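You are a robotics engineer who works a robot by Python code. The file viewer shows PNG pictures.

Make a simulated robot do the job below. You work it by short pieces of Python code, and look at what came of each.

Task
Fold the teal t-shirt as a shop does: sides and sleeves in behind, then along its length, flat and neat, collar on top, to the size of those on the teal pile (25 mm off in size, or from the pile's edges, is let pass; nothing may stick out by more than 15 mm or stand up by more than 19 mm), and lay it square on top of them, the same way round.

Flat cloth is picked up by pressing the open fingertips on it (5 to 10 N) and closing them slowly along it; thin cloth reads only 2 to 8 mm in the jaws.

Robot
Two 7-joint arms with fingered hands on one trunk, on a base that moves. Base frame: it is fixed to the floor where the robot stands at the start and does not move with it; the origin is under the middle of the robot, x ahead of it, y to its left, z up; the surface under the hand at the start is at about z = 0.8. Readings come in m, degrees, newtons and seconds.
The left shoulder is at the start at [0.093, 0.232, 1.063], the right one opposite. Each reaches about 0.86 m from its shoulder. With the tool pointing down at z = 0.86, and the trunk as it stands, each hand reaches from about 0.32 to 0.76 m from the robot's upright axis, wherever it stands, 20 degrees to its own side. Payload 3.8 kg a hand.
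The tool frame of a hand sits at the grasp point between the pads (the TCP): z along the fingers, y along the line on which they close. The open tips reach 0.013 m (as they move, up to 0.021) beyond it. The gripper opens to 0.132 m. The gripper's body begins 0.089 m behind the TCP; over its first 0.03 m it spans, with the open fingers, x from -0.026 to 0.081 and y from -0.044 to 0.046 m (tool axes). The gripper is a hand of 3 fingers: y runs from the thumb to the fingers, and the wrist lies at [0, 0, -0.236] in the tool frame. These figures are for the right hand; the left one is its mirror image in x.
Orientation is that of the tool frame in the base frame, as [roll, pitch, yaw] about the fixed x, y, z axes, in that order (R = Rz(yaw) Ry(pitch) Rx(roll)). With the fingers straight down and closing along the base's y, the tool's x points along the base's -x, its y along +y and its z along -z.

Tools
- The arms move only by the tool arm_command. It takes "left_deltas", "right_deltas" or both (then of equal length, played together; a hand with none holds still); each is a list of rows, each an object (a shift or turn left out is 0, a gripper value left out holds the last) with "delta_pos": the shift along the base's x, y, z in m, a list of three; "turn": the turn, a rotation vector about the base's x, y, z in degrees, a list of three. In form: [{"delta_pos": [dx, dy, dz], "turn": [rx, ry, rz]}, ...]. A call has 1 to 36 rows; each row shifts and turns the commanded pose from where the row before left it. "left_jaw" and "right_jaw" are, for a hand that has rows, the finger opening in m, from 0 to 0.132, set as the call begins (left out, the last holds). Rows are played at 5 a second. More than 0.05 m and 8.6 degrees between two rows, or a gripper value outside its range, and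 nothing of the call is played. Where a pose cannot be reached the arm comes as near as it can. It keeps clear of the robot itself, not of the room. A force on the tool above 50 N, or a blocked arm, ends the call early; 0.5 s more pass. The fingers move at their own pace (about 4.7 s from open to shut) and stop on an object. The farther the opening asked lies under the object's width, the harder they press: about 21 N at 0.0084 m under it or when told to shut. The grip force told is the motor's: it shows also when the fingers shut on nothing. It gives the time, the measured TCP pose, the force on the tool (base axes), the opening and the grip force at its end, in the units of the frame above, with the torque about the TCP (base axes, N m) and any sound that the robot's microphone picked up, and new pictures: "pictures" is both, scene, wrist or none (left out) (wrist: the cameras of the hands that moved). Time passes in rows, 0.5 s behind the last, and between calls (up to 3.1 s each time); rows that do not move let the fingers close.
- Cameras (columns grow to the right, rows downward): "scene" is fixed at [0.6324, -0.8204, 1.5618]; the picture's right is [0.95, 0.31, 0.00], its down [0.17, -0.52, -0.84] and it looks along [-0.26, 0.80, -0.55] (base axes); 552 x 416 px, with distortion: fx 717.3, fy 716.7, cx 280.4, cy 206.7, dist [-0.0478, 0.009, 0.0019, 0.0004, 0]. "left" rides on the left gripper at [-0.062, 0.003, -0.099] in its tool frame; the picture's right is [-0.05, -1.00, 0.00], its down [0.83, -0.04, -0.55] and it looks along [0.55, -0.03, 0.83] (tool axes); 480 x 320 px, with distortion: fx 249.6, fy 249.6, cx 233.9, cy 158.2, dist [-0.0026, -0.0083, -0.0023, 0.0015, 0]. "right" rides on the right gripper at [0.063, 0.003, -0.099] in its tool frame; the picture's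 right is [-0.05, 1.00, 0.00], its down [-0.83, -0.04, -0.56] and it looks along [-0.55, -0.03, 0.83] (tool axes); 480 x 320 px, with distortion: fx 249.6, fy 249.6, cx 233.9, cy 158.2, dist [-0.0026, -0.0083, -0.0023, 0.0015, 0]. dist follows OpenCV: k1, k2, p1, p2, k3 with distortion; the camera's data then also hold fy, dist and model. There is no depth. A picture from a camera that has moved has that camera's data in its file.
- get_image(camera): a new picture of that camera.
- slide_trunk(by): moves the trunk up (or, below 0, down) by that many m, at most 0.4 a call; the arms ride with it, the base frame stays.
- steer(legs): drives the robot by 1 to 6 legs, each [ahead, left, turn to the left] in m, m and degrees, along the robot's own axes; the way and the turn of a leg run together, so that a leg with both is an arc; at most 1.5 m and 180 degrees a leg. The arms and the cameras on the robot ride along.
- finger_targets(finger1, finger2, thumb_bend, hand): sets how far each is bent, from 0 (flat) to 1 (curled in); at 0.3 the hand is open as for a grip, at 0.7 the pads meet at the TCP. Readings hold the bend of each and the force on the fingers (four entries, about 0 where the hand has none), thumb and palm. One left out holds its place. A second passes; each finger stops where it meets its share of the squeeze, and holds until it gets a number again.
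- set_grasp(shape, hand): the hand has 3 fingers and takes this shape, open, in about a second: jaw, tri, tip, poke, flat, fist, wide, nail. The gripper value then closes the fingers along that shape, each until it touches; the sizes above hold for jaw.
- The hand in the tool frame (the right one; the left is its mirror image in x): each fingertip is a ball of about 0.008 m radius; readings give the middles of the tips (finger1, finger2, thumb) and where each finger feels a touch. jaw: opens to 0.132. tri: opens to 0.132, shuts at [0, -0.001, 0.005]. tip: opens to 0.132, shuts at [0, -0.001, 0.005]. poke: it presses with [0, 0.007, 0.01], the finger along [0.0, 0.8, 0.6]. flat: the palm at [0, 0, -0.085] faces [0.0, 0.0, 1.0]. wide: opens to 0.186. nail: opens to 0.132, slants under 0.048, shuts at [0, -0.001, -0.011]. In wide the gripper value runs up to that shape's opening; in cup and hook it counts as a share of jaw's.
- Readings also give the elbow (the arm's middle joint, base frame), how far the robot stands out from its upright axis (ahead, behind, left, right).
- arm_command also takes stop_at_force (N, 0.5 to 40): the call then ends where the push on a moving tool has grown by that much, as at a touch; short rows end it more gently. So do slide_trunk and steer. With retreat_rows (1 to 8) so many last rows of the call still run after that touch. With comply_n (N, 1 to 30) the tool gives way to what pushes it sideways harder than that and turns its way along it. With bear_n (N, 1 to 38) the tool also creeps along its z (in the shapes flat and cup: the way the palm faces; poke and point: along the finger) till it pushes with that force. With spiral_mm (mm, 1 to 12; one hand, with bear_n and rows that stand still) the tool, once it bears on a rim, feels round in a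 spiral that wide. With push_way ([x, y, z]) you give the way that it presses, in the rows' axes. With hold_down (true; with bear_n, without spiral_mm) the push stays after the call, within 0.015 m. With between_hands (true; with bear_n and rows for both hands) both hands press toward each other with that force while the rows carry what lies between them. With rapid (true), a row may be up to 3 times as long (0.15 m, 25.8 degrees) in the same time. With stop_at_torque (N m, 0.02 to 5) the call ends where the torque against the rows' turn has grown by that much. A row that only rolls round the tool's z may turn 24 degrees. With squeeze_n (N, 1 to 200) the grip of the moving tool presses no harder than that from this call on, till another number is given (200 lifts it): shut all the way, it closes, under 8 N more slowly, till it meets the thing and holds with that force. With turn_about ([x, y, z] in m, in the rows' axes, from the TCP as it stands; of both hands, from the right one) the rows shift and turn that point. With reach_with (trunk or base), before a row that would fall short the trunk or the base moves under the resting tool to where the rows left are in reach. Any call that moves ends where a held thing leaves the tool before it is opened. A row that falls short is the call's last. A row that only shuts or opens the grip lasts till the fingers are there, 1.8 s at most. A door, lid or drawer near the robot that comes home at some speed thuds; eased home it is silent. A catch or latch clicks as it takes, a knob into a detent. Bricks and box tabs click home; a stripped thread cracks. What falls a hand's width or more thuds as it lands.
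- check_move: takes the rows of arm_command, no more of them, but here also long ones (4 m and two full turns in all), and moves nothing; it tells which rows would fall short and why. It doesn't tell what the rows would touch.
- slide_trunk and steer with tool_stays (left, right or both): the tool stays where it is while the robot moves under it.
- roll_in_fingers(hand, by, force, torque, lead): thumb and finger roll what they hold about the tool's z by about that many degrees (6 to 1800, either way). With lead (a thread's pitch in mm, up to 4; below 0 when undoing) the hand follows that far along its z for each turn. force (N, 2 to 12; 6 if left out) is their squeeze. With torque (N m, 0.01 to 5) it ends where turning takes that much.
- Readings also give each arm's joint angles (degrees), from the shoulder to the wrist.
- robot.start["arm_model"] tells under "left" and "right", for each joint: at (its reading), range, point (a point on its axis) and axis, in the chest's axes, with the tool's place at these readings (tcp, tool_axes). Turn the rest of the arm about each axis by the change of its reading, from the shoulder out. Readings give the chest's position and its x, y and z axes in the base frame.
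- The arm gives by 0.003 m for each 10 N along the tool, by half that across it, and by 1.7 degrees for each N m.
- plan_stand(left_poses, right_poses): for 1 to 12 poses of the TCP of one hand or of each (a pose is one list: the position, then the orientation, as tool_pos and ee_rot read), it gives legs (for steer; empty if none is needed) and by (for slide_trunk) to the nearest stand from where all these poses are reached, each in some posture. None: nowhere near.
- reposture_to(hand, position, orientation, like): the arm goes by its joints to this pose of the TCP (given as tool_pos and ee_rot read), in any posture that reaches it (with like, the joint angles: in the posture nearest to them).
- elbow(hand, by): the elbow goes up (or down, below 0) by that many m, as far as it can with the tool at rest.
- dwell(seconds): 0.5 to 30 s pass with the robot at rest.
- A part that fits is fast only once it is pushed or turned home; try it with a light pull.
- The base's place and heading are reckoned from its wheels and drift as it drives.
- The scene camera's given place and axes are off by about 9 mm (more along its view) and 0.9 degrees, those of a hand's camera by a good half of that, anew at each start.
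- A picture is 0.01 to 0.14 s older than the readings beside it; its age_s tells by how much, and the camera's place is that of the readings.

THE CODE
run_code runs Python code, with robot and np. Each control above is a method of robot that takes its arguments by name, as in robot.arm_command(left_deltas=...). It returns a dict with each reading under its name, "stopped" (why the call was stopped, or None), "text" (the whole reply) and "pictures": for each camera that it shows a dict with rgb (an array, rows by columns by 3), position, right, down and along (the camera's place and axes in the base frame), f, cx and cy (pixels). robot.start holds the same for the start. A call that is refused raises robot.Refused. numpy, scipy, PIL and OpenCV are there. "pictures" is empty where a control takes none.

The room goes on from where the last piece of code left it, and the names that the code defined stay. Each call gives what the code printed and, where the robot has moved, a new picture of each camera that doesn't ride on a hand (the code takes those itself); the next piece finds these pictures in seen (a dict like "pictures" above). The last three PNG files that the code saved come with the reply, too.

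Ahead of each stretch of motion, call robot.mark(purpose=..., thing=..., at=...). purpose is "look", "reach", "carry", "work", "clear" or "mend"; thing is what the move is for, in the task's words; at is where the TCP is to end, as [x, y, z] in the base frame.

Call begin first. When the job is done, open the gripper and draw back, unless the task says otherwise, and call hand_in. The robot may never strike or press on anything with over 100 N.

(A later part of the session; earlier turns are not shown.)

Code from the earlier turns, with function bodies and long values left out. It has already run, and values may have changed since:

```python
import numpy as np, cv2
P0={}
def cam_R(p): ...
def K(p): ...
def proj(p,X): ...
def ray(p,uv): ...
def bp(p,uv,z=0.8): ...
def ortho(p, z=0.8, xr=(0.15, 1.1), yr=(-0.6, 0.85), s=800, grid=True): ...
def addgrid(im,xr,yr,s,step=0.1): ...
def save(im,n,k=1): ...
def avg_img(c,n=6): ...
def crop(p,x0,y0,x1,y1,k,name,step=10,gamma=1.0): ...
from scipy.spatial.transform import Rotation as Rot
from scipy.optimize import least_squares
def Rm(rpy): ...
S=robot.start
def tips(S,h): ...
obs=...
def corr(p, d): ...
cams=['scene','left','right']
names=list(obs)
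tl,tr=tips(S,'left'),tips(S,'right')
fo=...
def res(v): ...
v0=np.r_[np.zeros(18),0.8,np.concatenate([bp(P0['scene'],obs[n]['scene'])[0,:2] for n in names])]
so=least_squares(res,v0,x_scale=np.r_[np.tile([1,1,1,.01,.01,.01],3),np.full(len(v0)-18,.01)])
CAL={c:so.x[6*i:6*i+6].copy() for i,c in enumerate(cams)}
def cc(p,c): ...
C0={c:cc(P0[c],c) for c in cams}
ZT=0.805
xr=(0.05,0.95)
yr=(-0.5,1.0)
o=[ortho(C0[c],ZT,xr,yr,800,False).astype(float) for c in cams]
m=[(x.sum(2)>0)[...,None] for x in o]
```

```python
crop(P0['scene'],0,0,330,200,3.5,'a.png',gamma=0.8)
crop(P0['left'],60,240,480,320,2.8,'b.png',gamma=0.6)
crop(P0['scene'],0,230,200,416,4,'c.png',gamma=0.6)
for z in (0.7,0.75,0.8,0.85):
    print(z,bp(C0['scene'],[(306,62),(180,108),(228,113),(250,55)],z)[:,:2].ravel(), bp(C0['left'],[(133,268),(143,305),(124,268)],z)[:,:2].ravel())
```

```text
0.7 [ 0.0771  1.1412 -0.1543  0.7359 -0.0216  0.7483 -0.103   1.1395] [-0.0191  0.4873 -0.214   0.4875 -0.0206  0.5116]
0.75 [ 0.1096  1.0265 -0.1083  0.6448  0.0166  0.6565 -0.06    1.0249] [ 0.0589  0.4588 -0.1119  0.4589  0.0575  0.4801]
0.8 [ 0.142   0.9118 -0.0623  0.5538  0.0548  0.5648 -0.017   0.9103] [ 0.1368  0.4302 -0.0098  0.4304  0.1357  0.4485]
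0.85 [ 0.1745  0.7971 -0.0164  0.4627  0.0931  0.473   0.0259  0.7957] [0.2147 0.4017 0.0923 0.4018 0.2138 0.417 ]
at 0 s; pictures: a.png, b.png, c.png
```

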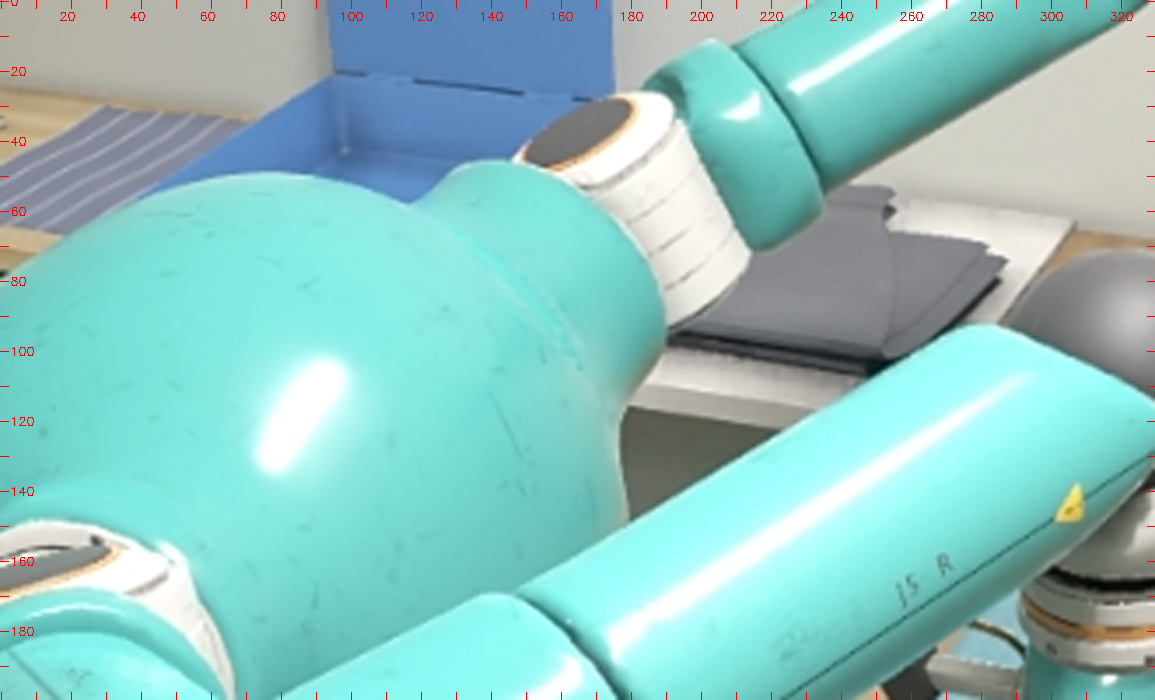

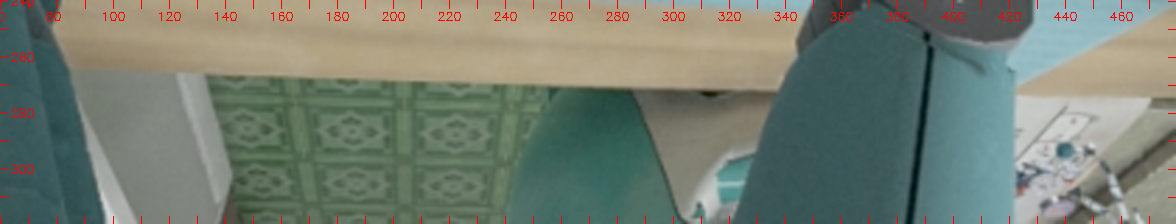

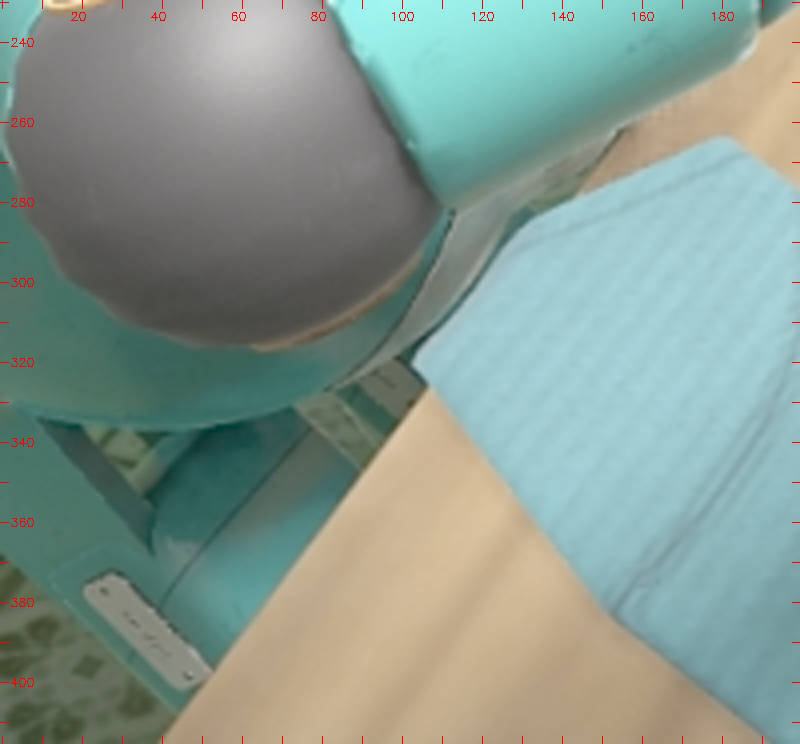

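```python
ST=dict(robot.start)
def Rz(a): return Rot.from_euler('z',a,degrees=True).as_matrix()
def Rv(ax,a): ax=np.array(ax,float); return Rot.from_rotvec(ax/np.linalg.norm(ax)*np.radians(a)).as_matrix()
RD=np.diag([-1.,1,-1])
def pose(h,S=None):
    S=S or ST; return np.array(S[h+'_tool_pos'],float),Rm(S[h+'_ee_rot'])
def rows_from(p0,R0,traj):
    rows=[]
    for p,R in traj:
        rows.append({'delta_pos':[float(x) for x in np.array(p)-p0],'turn':[float(x) for x in np.degrees(Rot.from_matrix(R@R0.T).as_rotvec())]}); p0,R0=np.array(p),R
    return rows
O=np.array([0.503,0.3935,0]); A=-3.0
eu=Rz(A)@np.array([1.,0,0]); ev=Rz(A)@np.array([0,1.,0]); ez=np.array([0,0,1.])
def uv(u,v,z): return O+u*eu+v*ev+z*ez
RL=Rz(A-90)@RD; RR=Rz(A+90)@RD
def chk(L,R,off=(0,0,0)):
    kw={}
    if L: kw['left_deltas']=rows_from(*pose('left'),[(p-np.array(off),r) for p,r in L])
    if R: kw['right_deltas']=rows_from(*pose('right'),[(p-np.array(off),r) for p,r in R])
    t=robot.check_move(**kw)['text']; print(t)
def seq(v,R0,sg,tilt):
    T=Rv(ev,sg*tilt)
    return [(uv(sg*.14,v,0.95),R0),(uv(sg*.14,v,0.82),R0),(uv(sg*-.08,v,1.04),T@R0),(uv(sg*.09,v,0.84),T@R0),(uv(sg*.17,v,0.86),R0)]
for by in (0,0.12):
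  for tilt in (20,30):
    for sg in (1,-1):
        print('base',by,'tilt',tilt,'side',sg); chk(seq(-0.03,RL,sg,tilt),seq(-0.63,RR,sg,tilt),(0,by,0))
```

```text
base 0 tilt 20 side 1
every row is in reach
left fingertips at the last pose, as now bent (base frame): [[0.744, 0.339, 0.855], [0.746, 0.363, 0.855], [0.596, 0.358, 0.856]]
right fingertips at the last pose, as now bent (base frame): [[0.565, -0.253, 0.855], [0.567, -0.229, 0.855], [0.715, -0.249, 0.856]]
base 0 tilt 20 side -1
right hand would fall short: row 2, 4, 5 (row 2: joint 4, 6 at its end (1 is at the shoulder); short by 0.029 m and 0.0 degrees; another posture of the arm reaches the last pose; with reach_with the robot looks for a place from which the rows are in reach)
left fingertips at the last pose, as now bent (base frame): [[0.405, 0.357, 0.855], [0.406, 0.381, 0.855], [0.257, 0.376, 0.856]]
right fingertips at the last pose, as now bent (base frame): [[0.226, -0.235, 0.855], [0.227, -0.211, 0.855], [0.375, -0.231, 0.856]]
base 0 tilt 30 side 1
left hand would fall short: row 4, 5 (row 4: joint 6, 7 at its end (1 is at the shoulder); short by 0.042 m and 0.0 degrees; another posture of the arm reaches the last pose; with reach_with the robot looks for a place from which the rows are in reach)
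left fingertips at the last pose, as now bent (base frame): [[0.744, 0.339, 0.855], [0.746, 0.363, 0.855], [0.596, 0.358, 0.856]]
right fingertips at the last pose, as now bent (base frame): [[0.565, -0.253, 0.855], [0.567, -0.229, 0.855], [0.715, -0.249, 0.856]]
base 0 tilt 30 side -1
right hand would fall short: row 2, 4, 5 (row 2: joint 4, 6 at its end (1 is at the shoulder); short by 0.029 m and 0.0 degrees; another posture of the arm reaches the last pose; with reach_with the robot looks for a place from which the rows are in reach)
left fingertips at the last pose, as now bent (base frame): [[0.405, 0.357, 0.855], [0.406, 0.381, 0.855], [0.257, 0.376, 0.856]]
right fingertips at the last pose, as now bent (base frame): [[0.226, -0.235, 0.855], [0.227, -0.211, 0.855], [0.375, -0.231, 0.856]]
base 0.12 tilt 20 side 1
every row is in reach
left fingertips at the last pose, as now bent (base frame): [[0.744, 0.219, 0.855], [0.746, 0.243, 0.855], [0.596, 0.238, 0.856]]
right fingertips at the last pose, as now bent (base frame): [[0.565, -0.373, 0.855], [0.567, -0.349, 0.855], [0.715, -0.369, 0.856]]
base 0.12 tilt 20 side -1
every row is in reach
left fingertips at the last pose, as now bent (base frame): [[0.405, 0.237, 0.855], [0.406, 0.261, 0.855], [0.257, 0.256, 0.856]]
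right fingertips at the last pose, as now bent (base frame): [[0.226, -0.355, 0.855], [0.227, -0.331, 0.855], [0.375, -0.351, 0.856]]
base 0.12 tilt 30 side 1
every row is in reach
left fingertips at the last pose, as now bent (base frame): [[0.744, 0.219, 0.855], [0.746, 0.243, 0.855], [0.596, 0.238, 0.856]]
right fingertips at the last pose, as now bent (base frame): [[0.565, -0.373, 0.855], [0.567, -0.349, 0.855], [0.715, -0.369, 0.856]]
base 0.12 tilt 30 side -1
left hand would fall short: row 4, 5 (row 4: joint 4, 6 at its end (1 is at the shoulder); short by 0.053 m and 0.0 degrees; another posture of the arm reaches the last pose; with reach_with the robot looks for a place from which the rows are in reach)
right hand would fall short: row 4, 5 (row 4: joint 4 at its end (1 is at the shoulder); short by 0.074 m and 0.0 degrees; another posture of the arm reaches the last pose; with reach_with the robot looks for a place from which the rows are in reach)
left fingertips at the last pose, as now bent (base frame): [[0.405, 0.237, 0.855], [0.406, 0.261, 0.855], [0.257, 0.256, 0.856]]
right fingertips at the last pose, as now bent (base frame): [[0.226, -0.355, 0.855], [0.227, -0.331, 0.855], [0.375, -0.351, 0.856]]
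at 0 s; pictures: scene
```

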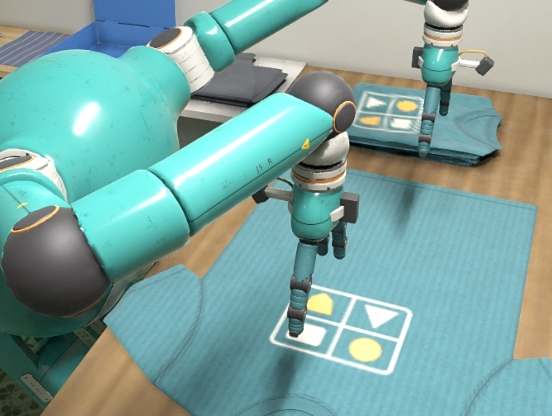

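```python
from scipy.spatial.transform import Slerp
def upd(r):
    global ST
    ST=dict(ST); ST.update({k:v for k,v in r.items() if k not in('pictures',)}); return r
def brief(r,keys=('tool_pos','ee_rot','contact_force','opening','finger_force','finger forces','fingertips','joint angles')):
    print('t',r.get('t'),'stopped',r.get('stopped'),'base',r.get('robot x, y, heading'),'chest',r.get('chest position'))
    for h in('left','right'):
        print(' ',h,'; '.join(f"{k} {np.array(r[h+'_'+k]).tolist()}" for k in keys if h+'_'+k in r))
def ease(n):
    t=np.arange(1,n+1)/n; return 0.5*(t*t*(3-2*t))+0.5*t
def line(h,p1,R1,n,start=None):
    p0,R0=start or pose(h); sl=Slerp([0,1],Rot.from_matrix([R0,R1]))
    return [(p0+(np.array(p1)-p0)*s,sl(min(s,1)).as_matrix()) for s in ease(n)]
def go(L=None,R=None,**kw):
    if L: kw['left_deltas']=rows_from(*pose('left'),L)
    if R: kw['right_deltas']=rows_from(*pose('right'),R)
    return upd(robot.arm_command(**kw))
robot.mark(purpose='reach',thing='teal t-shirt, far fold line at hem and shoulder',at=uv(.14,-.03,.82).tolist())
r=upd(robot.steer(legs=[[0,0.12,0]])); brief(r)
r=go(line('left',uv(.125,-0.0,0.99),RL,15),line('right',uv(.13,-.63,0.95),RR,15),left_jaw=0.05,right_jaw=0.05,pictures='both'); brief(r)
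P1={c:avg_img(c,3) for c in cams}
save(P1['left']['rgb'],'a.png',2); save(P1['right']['rgb'],'b.png',2)
```

```text
t 2.0 stopped None base [0.0032, 0.1194, 0.3] chest [0.0472, 0.1176, 1.0497]
  left tool_pos [0.5429, 0.3736, 1.0026]; ee_rot [180.0, 0.5, -179.7]; contact_force [0.4, 0.1, 0.3]; opening 0.132; finger_force 0.0; finger forces [0.0, 0.1, 0.1, 0.0, 0.1, 0.1]; fingertips [[-0.0126, 0.0746, 0.0052], [0.0125, 0.0738, 0.0048], [-0.0002, -0.075, 0.0043]]; joint angles [137.5, 75.8, -88.4, 89.7, -68.5, 97.6, -45.9]
  right tool_pos [0.4717, -0.075, 1.0026]; ee_rot [-180.0, 0.2, 179.6]; contact_force [-0.3, 0.0, -0.1]; opening 0.132; finger_force 0.1; finger forces [0.1, 0.0, 0.0, 0.0, 0.1, 0.0]; fingertips [[0.0125, 0.0735, 0.0052], [-0.0121, 0.0741, 0.0052], [-0.0006, -0.0752, 0.0038]]; joint angles [135.1, 75.8, -78.9, 106.5, 114.3, -98.3, -27.3]
t 5.5 stopped None base [0.0032, 0.1196, 0.3] chest [0.0471, 0.1177, 1.05]
  left tool_pos [0.6285, 0.3867, 0.9901]; ee_rot [179.8, 0.1, 86.7]; contact_force [0.4, 0.4, 0.5]; opening 0.0496; finger_force 0.0; finger forces [0.0, 0.0, 0.0, 0.1, 0.1, 0.1]; fingertips [[-0.0121, 0.0311, 0.0054], [0.0113, 0.032, 0.0043], [0.0001, -0.0337, 0.0037]]; joint angles [129.8, 62.9, -81.7, 62.7, -76.3, 101.5, -153.9]
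  right tool_pos [0.5995, -0.2422, 0.95]; ee_rot [179.8, -0.2, -93.1]; contact_force [-0.1, 0.2, 0.5]; opening 0.0504; finger_force 0.1; finger forces [0.0, 0.0, 0.0, 0.1, 0.1, 0.0]; fingertips [[0.012, 0.0318, 0.0044], [-0.0122, 0.0327, 0.0046], [-0.0001, -0.0342, 0.0039]]; joint angles [120.8, 75.9, -77.3, 71.8, 100.8, -99.4, -152.9]
at 5 s; pictures: scene, a.png, b.png
```

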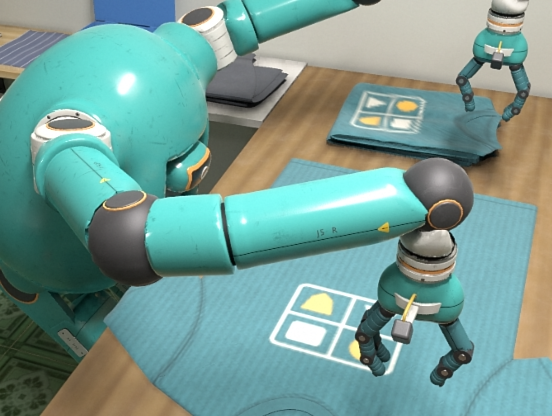

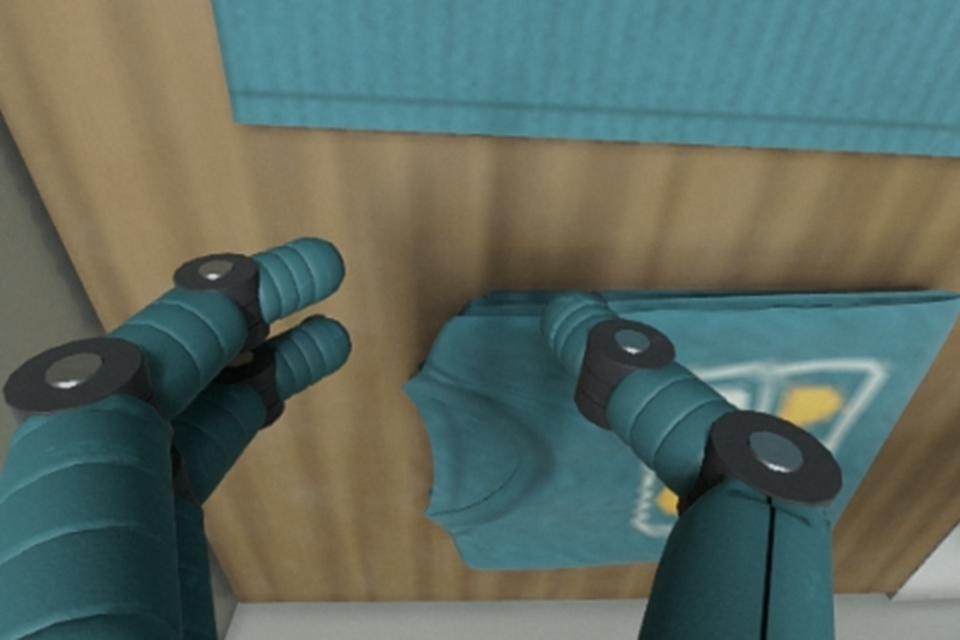

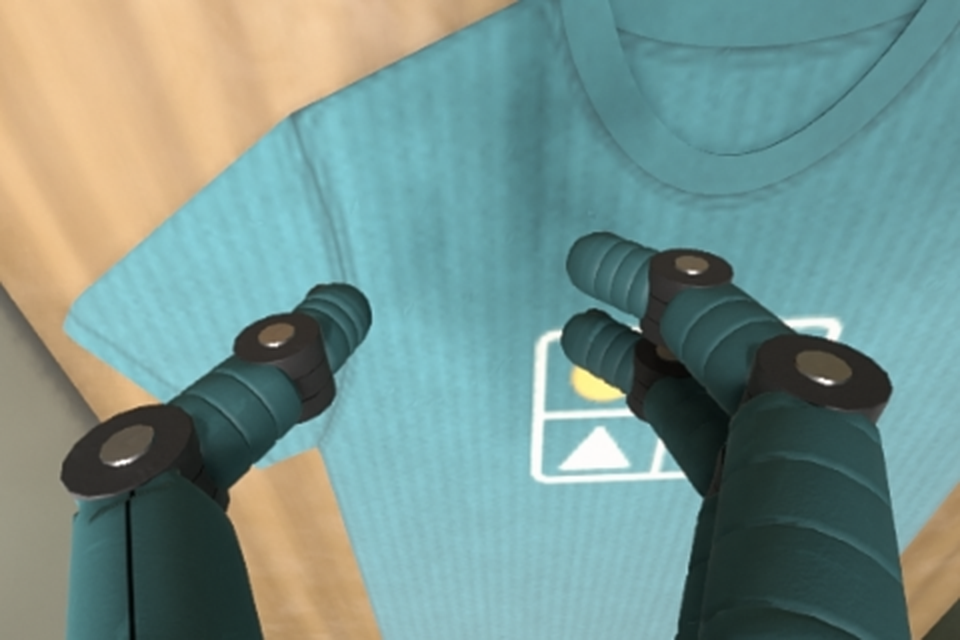

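```python
C1={c:cc(P1[c],c) for c in cams}
crop(P1['left'],190,130,480,310,4,'a.png',gamma=0.8)
crop(P1['scene'],315,70,515,175,6,'b.png',gamma=0.85)
xr=(0.25,0.9); yr=(-0.4,0.9)
o=[ortho(C1[c],ZT,xr,yr,900,False).astype(float) for c in ['left','right']]+[ortho(C0['scene'],ZT,xr,yr,900,False).astype(float)]
m=[(x.sum(2)>0)[...,None] for x in o]
save(addgrid((sum(o)/np.maximum(sum(m),1)).astype(np.uint8),xr,yr,900),'c.png')
```

```text
at 5 s; pictures: a.png, b.png, c.png
```

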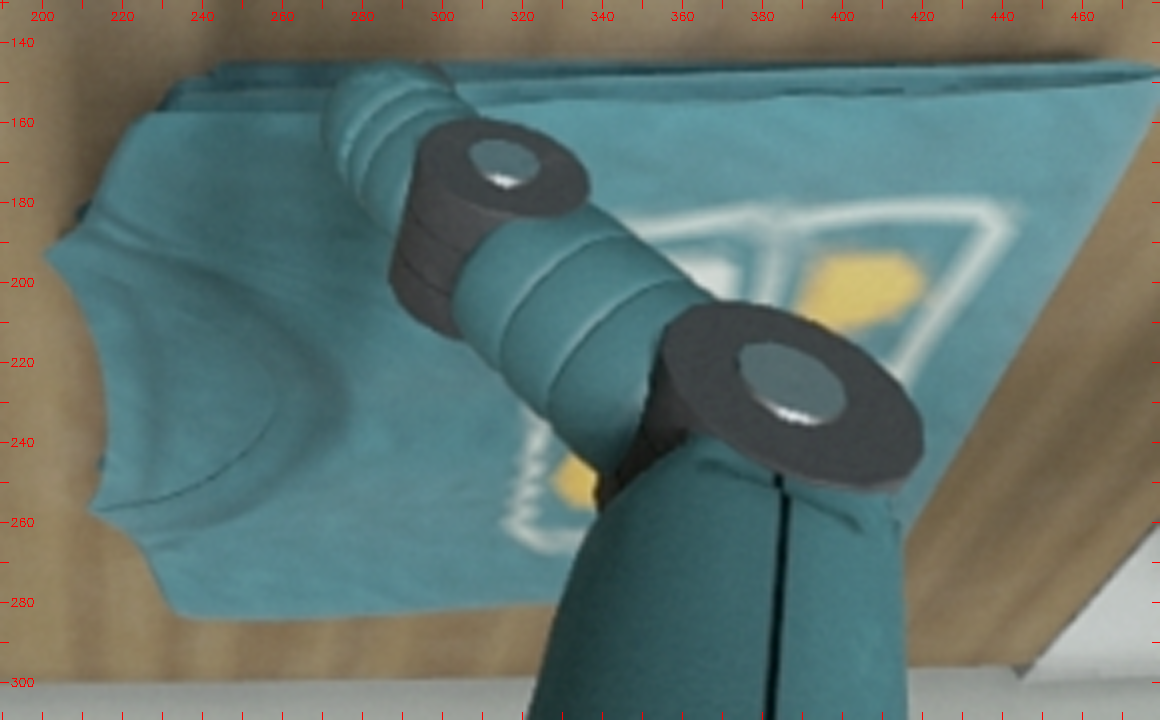

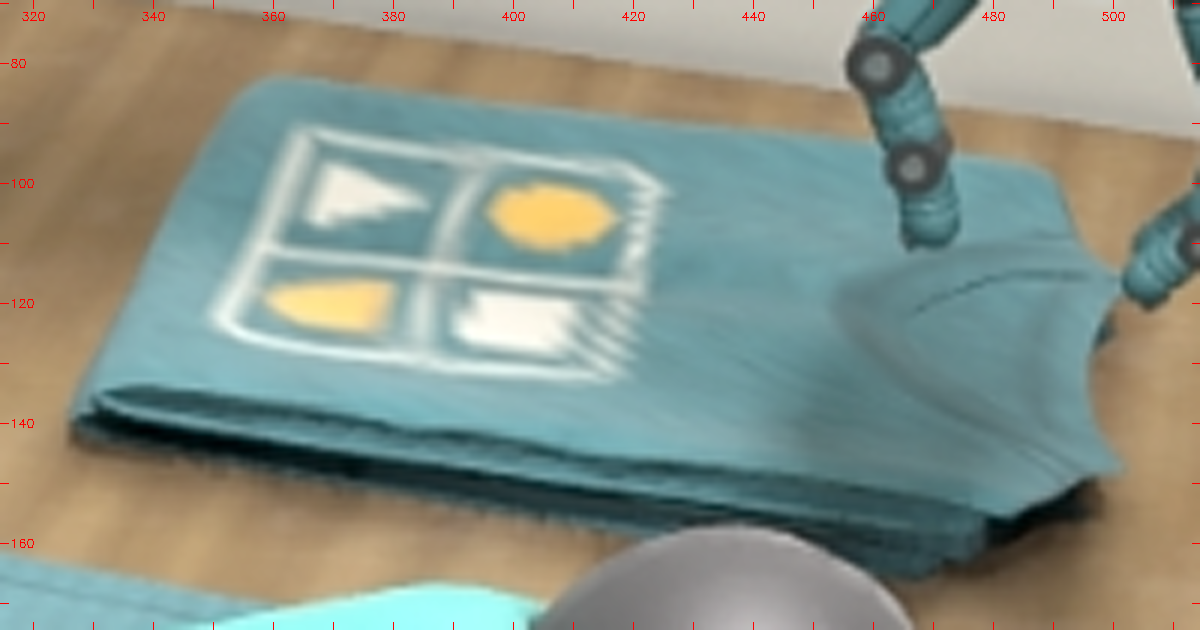

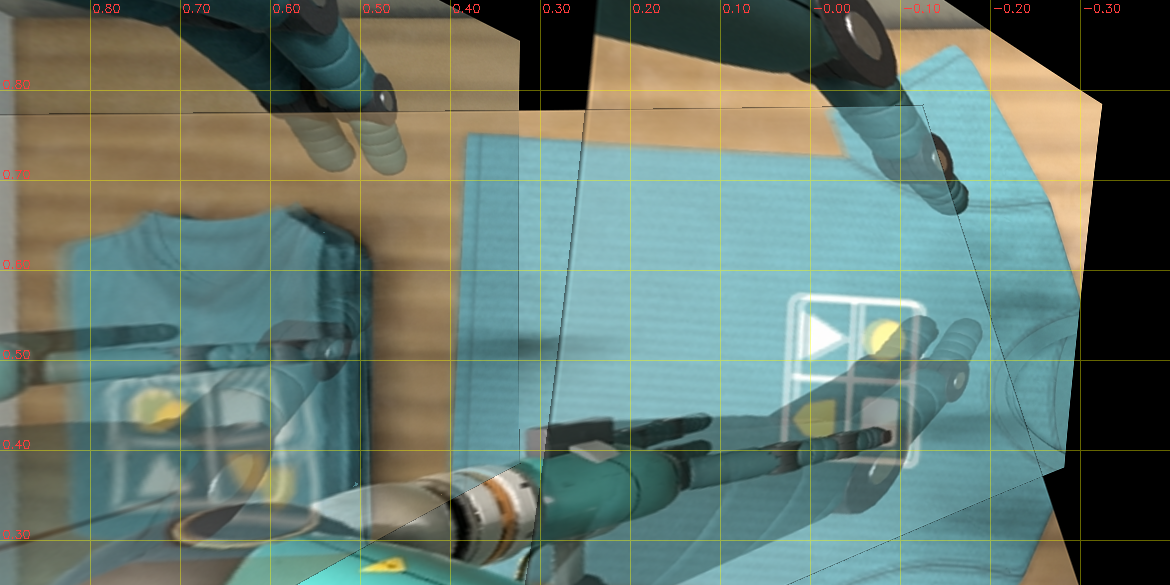

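```python
VIEWS={'scene':('scene',P0['scene']),'left':('left',P0['left']),'right':('right',P0['right']),'left1':('left',P1['left']),'right1':('right',P1['right'])}
obs['hemfar']={'scene':(536,205.5),'left1':(117,60.5)}
obs['pit']['right1']=(159.5,223.5)
obs['shfar']={'right':(196.5,196),'right1':(145.5,56.5)}
obs['sltip']={'right':(261,258),'right1':(31.5,162.5)}
obs['tt']['right1']=(299.5,211.8); obs['tf']['right1']=(278.5,234.5); obs['tn']['right1']=(315,232.5)
obs['Tfar']['right1']=(268,208)
obs3={'ctn':{'left1':(200.8,193.8),'scene':(502.2,147.3)},'ctf':{'left1':(212,257.3),'scene':(503,117)},
'scn':{'left1':(224.5,158.5),'scene':(482,155.7)},'scf':{'left1':(234.5,283.8),'scene':(489.2,98.2)},
'pen':{'left1':(405.8,202),'scene':(370.8,120.3)},'pc':{'left1':(439.5,182.5),'scene':(351.5,123.2)},'Tn':{'left1':(382.5,183.3),'scene':(384.8,129.5)},
'side':{'left1':(445,296),'scene':(305,64)}}
names=list(obs); n3=list(obs3); vn=list(VIEWS)
fo2=fo+[('left',tl[0],(70,130)),('left',tl[1],(83,168)),('right',tr[0],(387,128)),('right',tr[1],(372,167))][:0]
def unpack(v):
    cal={c:v[6*i:6*i+6] for i,c in enumerate(cams)}; z=v[18]; k=19
    dv={n:v[k+6*i:k+6*i+6] for i,n in enumerate(vn)}; k+=6*len(vn)
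    X={n:np.r_[v[k+2*j:k+2*j+2],z] for j,n in enumerate(names)}; k+=2*len(names)
    X.update({n:v[k+3*j:k+3*j+3] for j,n in enumerate(n3)})
    C={n:corr(VIEWS[n][1],cal[VIEWS[n][0]]+dv[n]) for n in vn}
    return cal,z,dv,X,C
def res(v):
    cal,z,dv,X,C=unpack(v); r=[]
    for n,ob in list(obs.items())+list(obs3.items()):
        for c,q in ob.items(): r+=list((proj(C[c],X[n])[0]-q)/(0.7 if n in obs else 1.0))
    for c,Y,q in fo: r+=list((proj(C[c],Y)[0]-q)/2.5)
    r+=list(v[0:3]/0.6)+list(v[3:6]/np.array([.006,.006,.01]))
    for i in (1,2): r+=list(v[6*i:6*i+3]/0.45)+list(v[6*i+3:6*i+6]/.004)
    for n in vn: r+=list(dv[n][:3]/(0.15 if n!='scene' else 1e-3))+list(dv[n][3:]/(0.002 if n!='scene' else 1e-5))
    r.append((z-0.8)/0.02); return np.array(r)
v0=np.r_[so.x[:19],np.zeros(6*len(vn)),np.concatenate([bp(cc(VIEWS[list(obs[n])[0]][1],VIEWS[list(obs[n])[0]][0]),list(obs[n].values())[0],ZT)[0,:2] for n in names]),np.concatenate([bp(C0['scene'],obs3[n]['scene'],.83)[0] for n in n3])]
s2=least_squares(res,v0,x_scale='jac'); cal,z,dv,X,CV=unpack(s2.x)
print(s2.cost,z,cal,dv); 
for n in X: print(n,X[n])
print(np.abs(s2.fun).max())
zt=np.mean([X[n][2] for n in ['ctn','ctf','scn','scf','pen','pc','Tn']]); print('top',zt)
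save(ortho(CV['left1'],zt,(0.25,0.75),(0.42,0.85),1800),'a.png'); save(ortho(corr(P1['scene'],cal['scene']),zt,(0.25,0.75),(0.42,0.85),1800),'b.png')
```

```text
17.477145990708834 0.8072645587044858 {'scene': array([ 1.0062,  0.2378,  0.4262,  0.0012,  0.0043, -0.0051]), 'left': array([-0.1339, -0.6116, -0.2476,  0.0036, -0.0038, -0.0038]), 'right': array([ 0.5005, -0.0461,  0.1953,  0.0016, -0.0004, -0.0065])} {'scene': array([ 0.,  0.,  0.,  0.,  0., -0.]), 'left': array([-0.0262, -0.0893,  0.0269,  0.0009, -0.001 , -0.0011]), 'right': array([ 0.0084,  0.001 ,  0.0377,  0.0004, -0.0015, -0.0019]), 'left1': array([ 0.0113,  0.0213, -0.0544,  0.    ,  0.    ,  0.0002]), 'right1': array([ 0.0472, -0.0061, -0.016 , -0.    ,  0.0014,  0.0002])}
cross [ 0.4793 -0.0491  0.8073]
Them [0.4832 0.0201 0.8073]
Tcol [ 0.4761 -0.1178  0.8073]
Tfar [ 0.5695 -0.0533  0.8073]
circ [ 0.5231 -0.087   0.8073]
tt [ 0.5271 -0.0401  0.8073]
tn [0.5015 0.0079 0.8073]
tf [0.5563 0.0037 0.8073]
pent [ 0.4578 -0.0315  0.8073]
pit [ 0.7281 -0.0383  0.8073]
hemfar [0.7486 0.3787 0.8073]
shfar [ 0.6786 -0.2628  0.8073]
sltip [ 0.854  -0.1587  0.8073]
ctn [0.6708 0.5551 0.8235]
ctf [0.6637 0.7103 0.8176]
scn [0.6348 0.4893 0.8328]
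scf [0.6249 0.7809 0.8265]
pen [0.3884 0.5588 0.8395]
pc [0.3544 0.5272 0.8385]
Tn [0.4268 0.5302 0.8347]
side [0.1389 0.9017 0.7954]
1.676921752274571
top 0.8304468951470543
at 5 s; pictures: a.png, b.png
```

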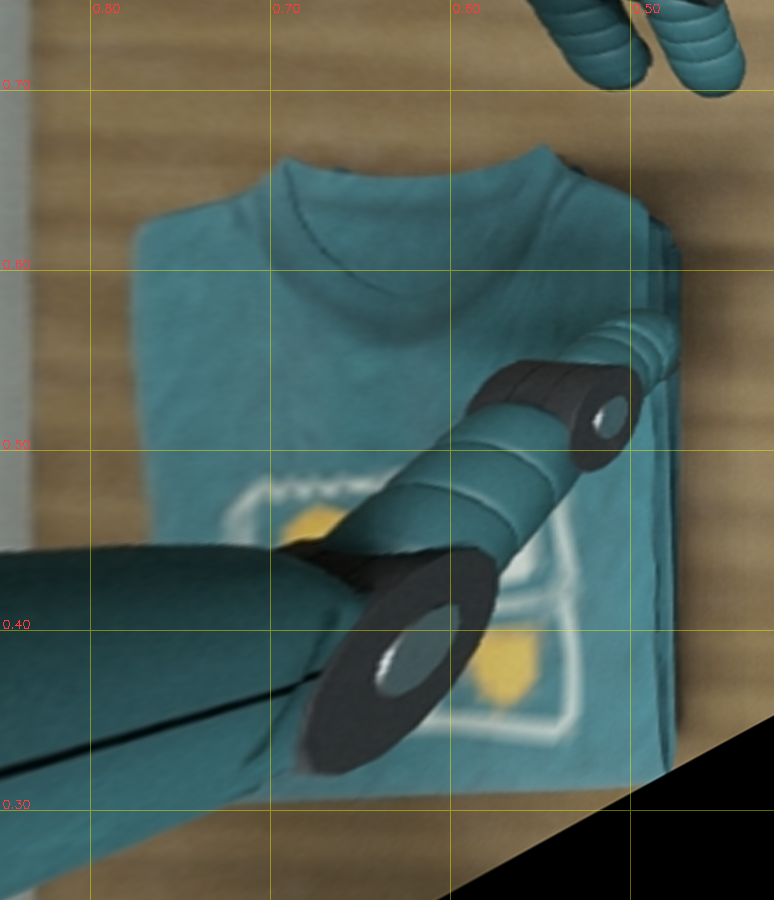

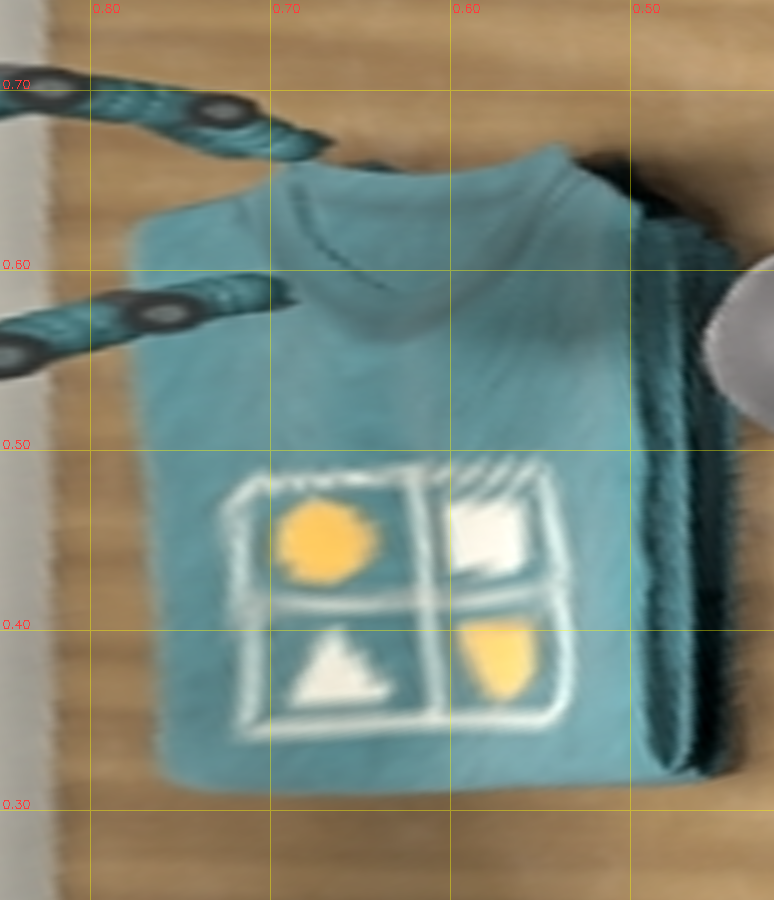

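```python
CAL={c:cal[c].copy() for c in cams}; ZT=0.806
O=np.array([0.503,0.390,0]); UF=0.142; VH=-0.028; VS=-0.634
robot.mark(purpose='reach',thing='teal t-shirt, far fold line at hem and shoulder',at=uv(UF,VH,.818).tolist())
r=go(line('left',uv(UF,VH,0.829),RL,9),line('right',uv(UF,VS,0.829),RR,9),pictures='wrist'); brief(r)
Ph=r['pictures']
still=lambda n:[{} for _ in range(n)]
r=upd(robot.arm_command(left_deltas=still(6),right_deltas=still(6),bear_n=7,pictures='both')); brief(r); print(r['text'])
def two(Pp,name='a.png',k=1.3): save(np.hstack([Pp['left']['rgb'],Pp['right']['rgb']]),name,k)
two(r['pictures'])
```

```text
t 7.8 stopped None base [0.0032, 0.1196, 0.3] chest [0.0471, 0.1177, 1.0501]
  left tool_pos [0.6428, 0.355, 0.8288]; ee_rot [180.0, -0.1, 87.2]; contact_force [-0.3, -0.2, 0.4]; opening 0.0496; finger_force 0.1; finger forces [0.0, 0.1, 0.0, 0.0, 0.1, 0.0]; fingertips [[-0.0121, 0.0311, 0.0054], [0.0113, 0.032, 0.0043], [0.0001, -0.0337, 0.0037]]; joint angles [116.4, 58.1, -85.7, 67.4, -80.0, 84.1, -148.5]
  right tool_pos [0.6125, -0.2506, 0.829]; ee_rot [-179.9, 0.3, -93.2]; contact_force [-0.2, 0.1, 0.4]; opening 0.0504; finger_force 0.1; finger forces [0.1, 0.0, 0.1, 0.0, 0.0, 0.0]; fingertips [[0.012, 0.0318, 0.0044], [-0.0122, 0.0327, 0.0046], [-0.0001, -0.0342, 0.0039]]; joint angles [108.7, 74.1, -79.6, 72.4, 98.6, -84.9, -154.1]
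t 9.4 stopped None base [0.0032, 0.1196, 0.3] chest [0.0462, 0.118, 1.0502]
  left tool_pos [0.6431, 0.3551, 0.8187]; ee_rot [179.5, -0.1, 87.3]; contact_force [-0.3, 0.8, 7.5]; opening 0.05; finger_force 0.0; finger forces [0.1, 0.0, 0.0, 0.1, 0.0, 0.0]; fingertips [[-0.0121, 0.0311, 0.0054], [0.0113, 0.032, 0.0043], [0.0001, -0.0337, 0.0037]]; joint angles [115.3, 57.9, -85.7, 67.6, -80.6, 82.7, -148.3]
  right tool_pos [0.6121, -0.2505, 0.8187]; ee_rot [-179.9, 0.3, -93.2]; contact_force [0.1, -0.6, 7.8]; opening 0.0488; finger_force 0.1; finger forces [0.1, 0.0, 0.0, 0.1, 0.1, 0.0]; fingertips [[0.012, 0.0318, 0.0044], [-0.0122, 0.0327, 0.0046], [-0.0001, -0.0342, 0.0039]]; joint angles [107.5, 73.7, -79.5, 72.2, 98.2, -83.9, -154.1]
t: 9.4
left_tool_pos: [0.6431, 0.3551, 0.8187]
left_ee_rot: [179.5, -0.1, 87.3]
left_contact_force: [-0.3, 0.8, 7.5]
left_mean force: [-0.05, 0.38, 2.76]
left_ft_torque: [-0.03, -0.07, 0.01]
left_opening: 0.05
left_finger_force: 0.0
left_shape: jaw
left_bend: [0.55, 0.55, 0.55]
left_finger forces: [0.1, 0.0, 0.0, 0.1, 0.0, 0.0]
left_fingertips: [[-0.0121, 0.0311, 0.0054], [0.0113, 0.032, 0.0043], [0.0001, -0.0337, 0.0037]]
left_joint angles: [115.3, 57.9, -85.7, 67.6, -80.6, 82.7, -148.3]
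left_elbow: [0.382, 0.4979, 1.0849]
right_tool_pos: [0.6121, -0.2505, 0.8187]
right_ee_rot: [-179.9, 0.3, -93.2]
right_contact_force: [0.1, -0.6, 7.8]
right_mean force: [-0.15, -0.1, 2.78]
right_ft_torque: [-0.02, 0.03, 0.02]
right_opening: 0.0488
right_finger_force: 0.1
right_shape: jaw
right_bend: [0.55, 0.55, 0.55]
right_finger forces: [0.1, 0.0, 0.0, 0.1, 0.1, 0.0]
right_fingertips: [[0.012, 0.0318, 0.0044], [-0.0122, 0.0327, 0.0046], [-0.0001, -0.0342, 0.0039]]
right_joint angles: [107.5, 73.7, -79.5, 72.2, 98.2, -83.9, -154.1]
right_elbow: [0.3279, -0.3392, 1.0812]
left joints allow a turn about the tool's z of: [20.0, -320.0]
right joints allow a turn about the tool's z of: [330.0, -10.0]
trunk travel left (down, up): [-0.351, 0.131]
robot x, y, heading: [0.0032, 0.1196, 0.3]
stands out: [0.71, 0.28, 0.45, 0.53]
chest position: [0.0462, 0.118, 1.0502]
chest axes: [[0.8754, 0.0002, -0.4835], [-0.0003, 1.0, -0.0001], [0.4835, 0.0003, 0.8754]]
at 9 s; pictures: scene, a.png
```

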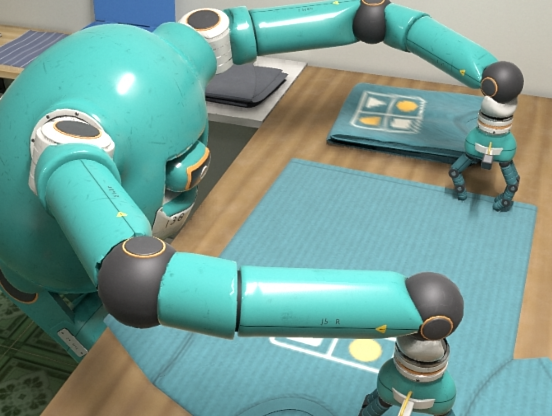

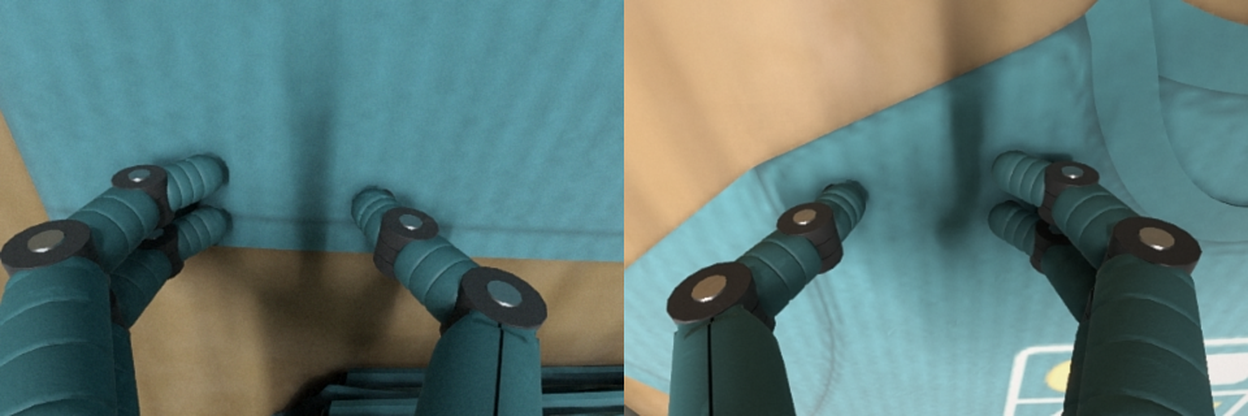

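```python
robot.mark(purpose='work',thing='teal t-shirt, pinch up the far fold line',at=uv(UF-.023,VH,.818).tolist())
rows=[{'delta_pos':(-eu*0.0026).tolist()} for _ in range(9)]+still(2)
r=upd(robot.arm_command(left_deltas=rows,right_deltas=rows,left_jaw=0,right_jaw=0,bear_n=7,pictures='both')); brief(r)
two(r['pictures'])
```

```text
t 12.2 stopped None base [0.0031, 0.1196, 0.3] chest [0.0461, 0.118, 1.0501]
  left tool_pos [0.6199, 0.3549, 0.8201]; ee_rot [179.5, 0.0, 87.3]; contact_force [1.6, -0.2, 9.3]; opening 0.0; finger_force 0.0; finger forces [0.0, 0.0, 0.0, 0.0, 0.0, 0.0]; fingertips [[-0.012, 0.0085, 0.0059], [0.0117, 0.01, 0.0055], [-0.0003, -0.0081, 0.0052]]; joint angles [115.0, 62.0, -85.4, 76.0, -81.1, 82.1, -143.9]
  right tool_pos [0.5874, -0.2491, 0.8191]; ee_rot [-179.9, 0.4, -93.2]; contact_force [-1.7, 1.0, 6.7]; opening 0.0; finger_force 21.2; finger forces [0.0, 0.0, 0.0, 0.0, 0.0, 0.0]; fingertips [[0.0121, 0.0061, 0.0061], [-0.0122, 0.0067, 0.0052], [0.0005, -0.0134, 0.0052]]; joint angles [106.3, 78.1, -78.8, 80.4, 98.2, -83.0, -150.4]
at 12 s; pictures: scene, a.png
```

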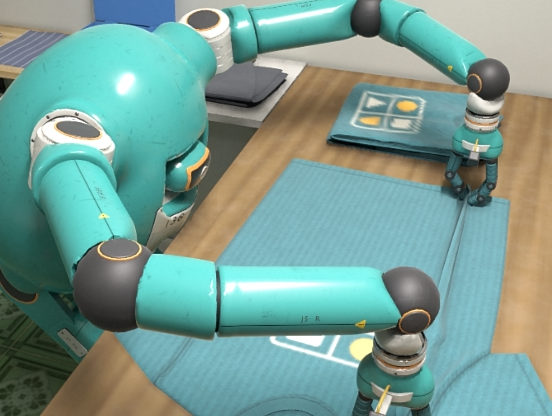

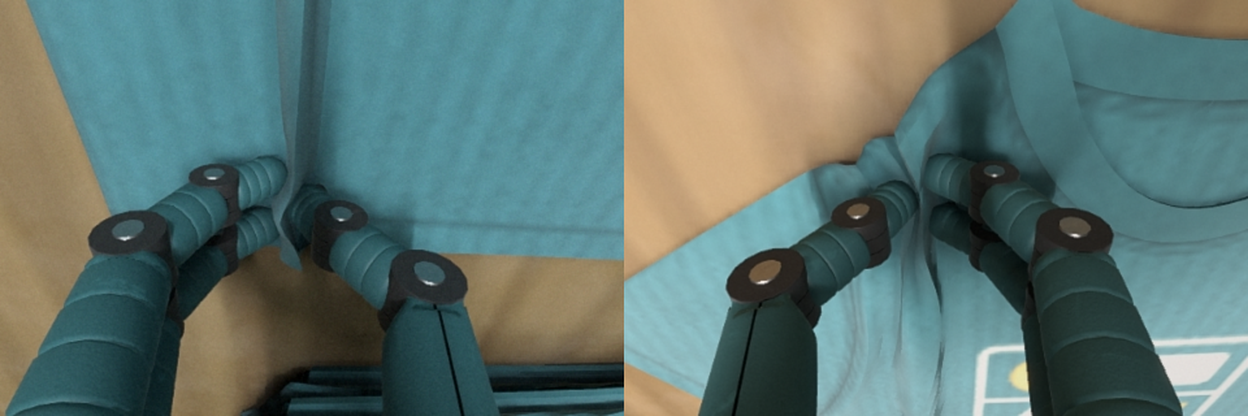

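```python
robot.mark(purpose='work',thing='teal t-shirt, lift the far fold line so that side and sleeve hang',at=uv(-0.10,VH,1.04).tolist())
U0=UF-0.024
def foldrows(pts,sg,vh,vs):
    L=[(uv(u,vh+s,z),Rv(ev,sg*t)@RL) for u,z,t,s in pts]; R=[(uv(u,vs-s,z),Rv(ev,sg*t)@RR) for u,z,t,s in pts]; return L,R
pts=[(U0,0.8205,0,0),(U0-.002,0.826,0,0.0005),(U0-.008,0.836,1,0.001),(U0-.018,0.849,3,0.0015),(U0-.03,0.863,5,0.002),(U0-.04,0.874,7,0.002)]
r=go(*foldrows(pts,1,VH,VS),pictures='both'); brief(r); two(r['pictures'])
```

```text
t 14.3 stopped None base [0.0032, 0.1196, 0.3] chest [0.047, 0.1178, 1.0501]
  left tool_pos [0.5791, 0.3601, 0.8693]; ee_rot [-172.3, 0.0, 87.1]; contact_force [0.2, -1.0, 0.3]; opening 0.0; finger_force 21.1; finger forces [0.0, 0.0, 0.0, 0.1, 0.0, 0.0]; fingertips [[-0.0119, 0.0067, 0.0048], [0.012, 0.0071, 0.0053], [0.0002, -0.006, 0.0044]]; joint angles [118.9, 64.7, -83.8, 78.3, -74.5, 93.5, -143.4]
  right tool_pos [0.5483, -0.2499, 0.8705]; ee_rot [173.0, -0.1, -92.6]; contact_force [0.0, 1.1, -0.1]; opening 0.0; finger_force 21.2; finger forces [0.0, 0.0, 0.0, 0.0, 0.0, 0.1]; fingertips [[0.0127, 0.0061, 0.0054], [-0.0122, 0.0067, 0.0052], [-0.0001, -0.0114, 0.005]]; joint angles [110.4, 81.0, -76.7, 83.0, 102.7, -95.2, -149.8]
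at 15 s; pictures: scene, a.png
```

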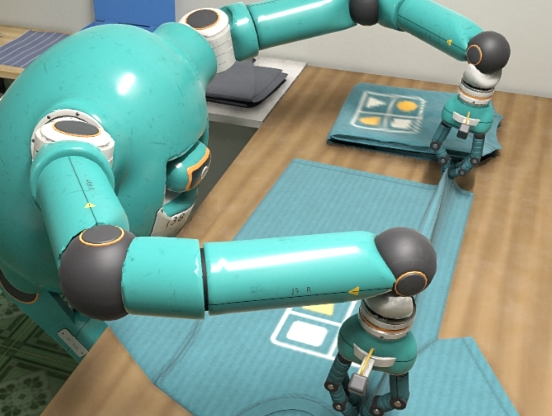

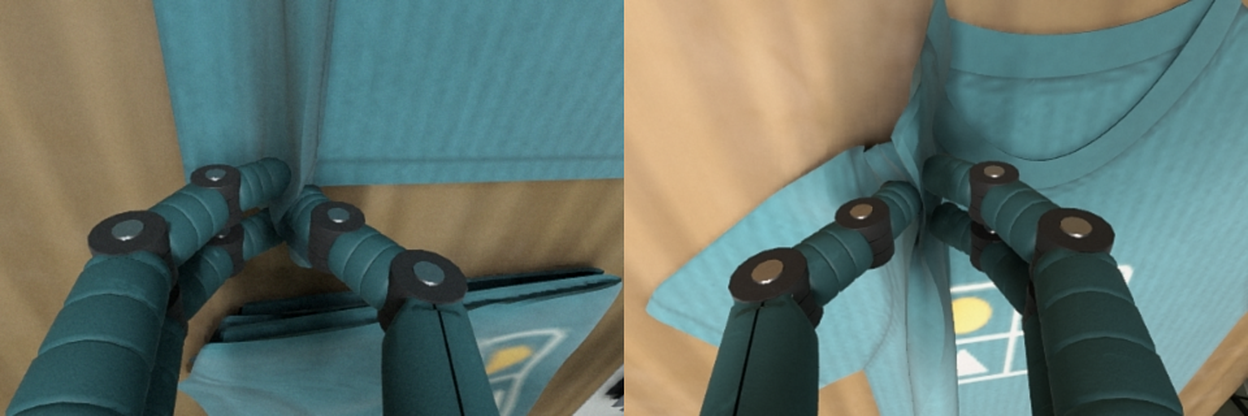

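```python
n=13; pts=[]
for s in ease(n):
    z=0.870+(1.038-0.870)*s; pts.append((0.078-(0.078+0.082)*s,z,7+13*s,0.002+0.001*s))
r=go(*foldrows(pts,1,VH,VS),pictures='both'); brief(r); two(r['pictures']); save(r['pictures']['scene']['rgb'],'b.png',2)
```

```text
t 21.4 stopped None base [0.0032, 0.1196, 0.3] chest [0.0472, 0.1175, 1.0494]
  left tool_pos [0.4193, 0.3699, 1.0381]; ee_rot [-159.9, -0.2, 87.0]; contact_force [0.7, -1.4, 0.2]; opening 0.0; finger_force 20.8; finger forces [0.0, 0.0, 0.0, 0.0, 0.0, 0.0]; fingertips [[-0.0119, 0.0067, 0.0048], [0.012, 0.0071, 0.0053], [0.0002, -0.006, 0.0044]]; joint angles [137.9, 79.4, -82.8, 97.7, -50.0, 114.9, -127.5]
  right tool_pos [0.3885, -0.2421, 1.0375]; ee_rot [160.1, -0.2, -93.2]; contact_force [0.1, 1.5, -0.6]; opening 0.0; finger_force 21.3; finger forces [0.0, 0.1, 0.0, 0.1, 0.0, 0.0]; fingertips [[0.0127, 0.0061, 0.0054], [-0.0122, 0.0067, 0.0052], [-0.0003, -0.0108, 0.0041]]; joint angles [159.2, 95.2, -111.2, 99.9, 127.7, -115.2, -139.3]
at 22 s; pictures: scene, a.png, b.png
```

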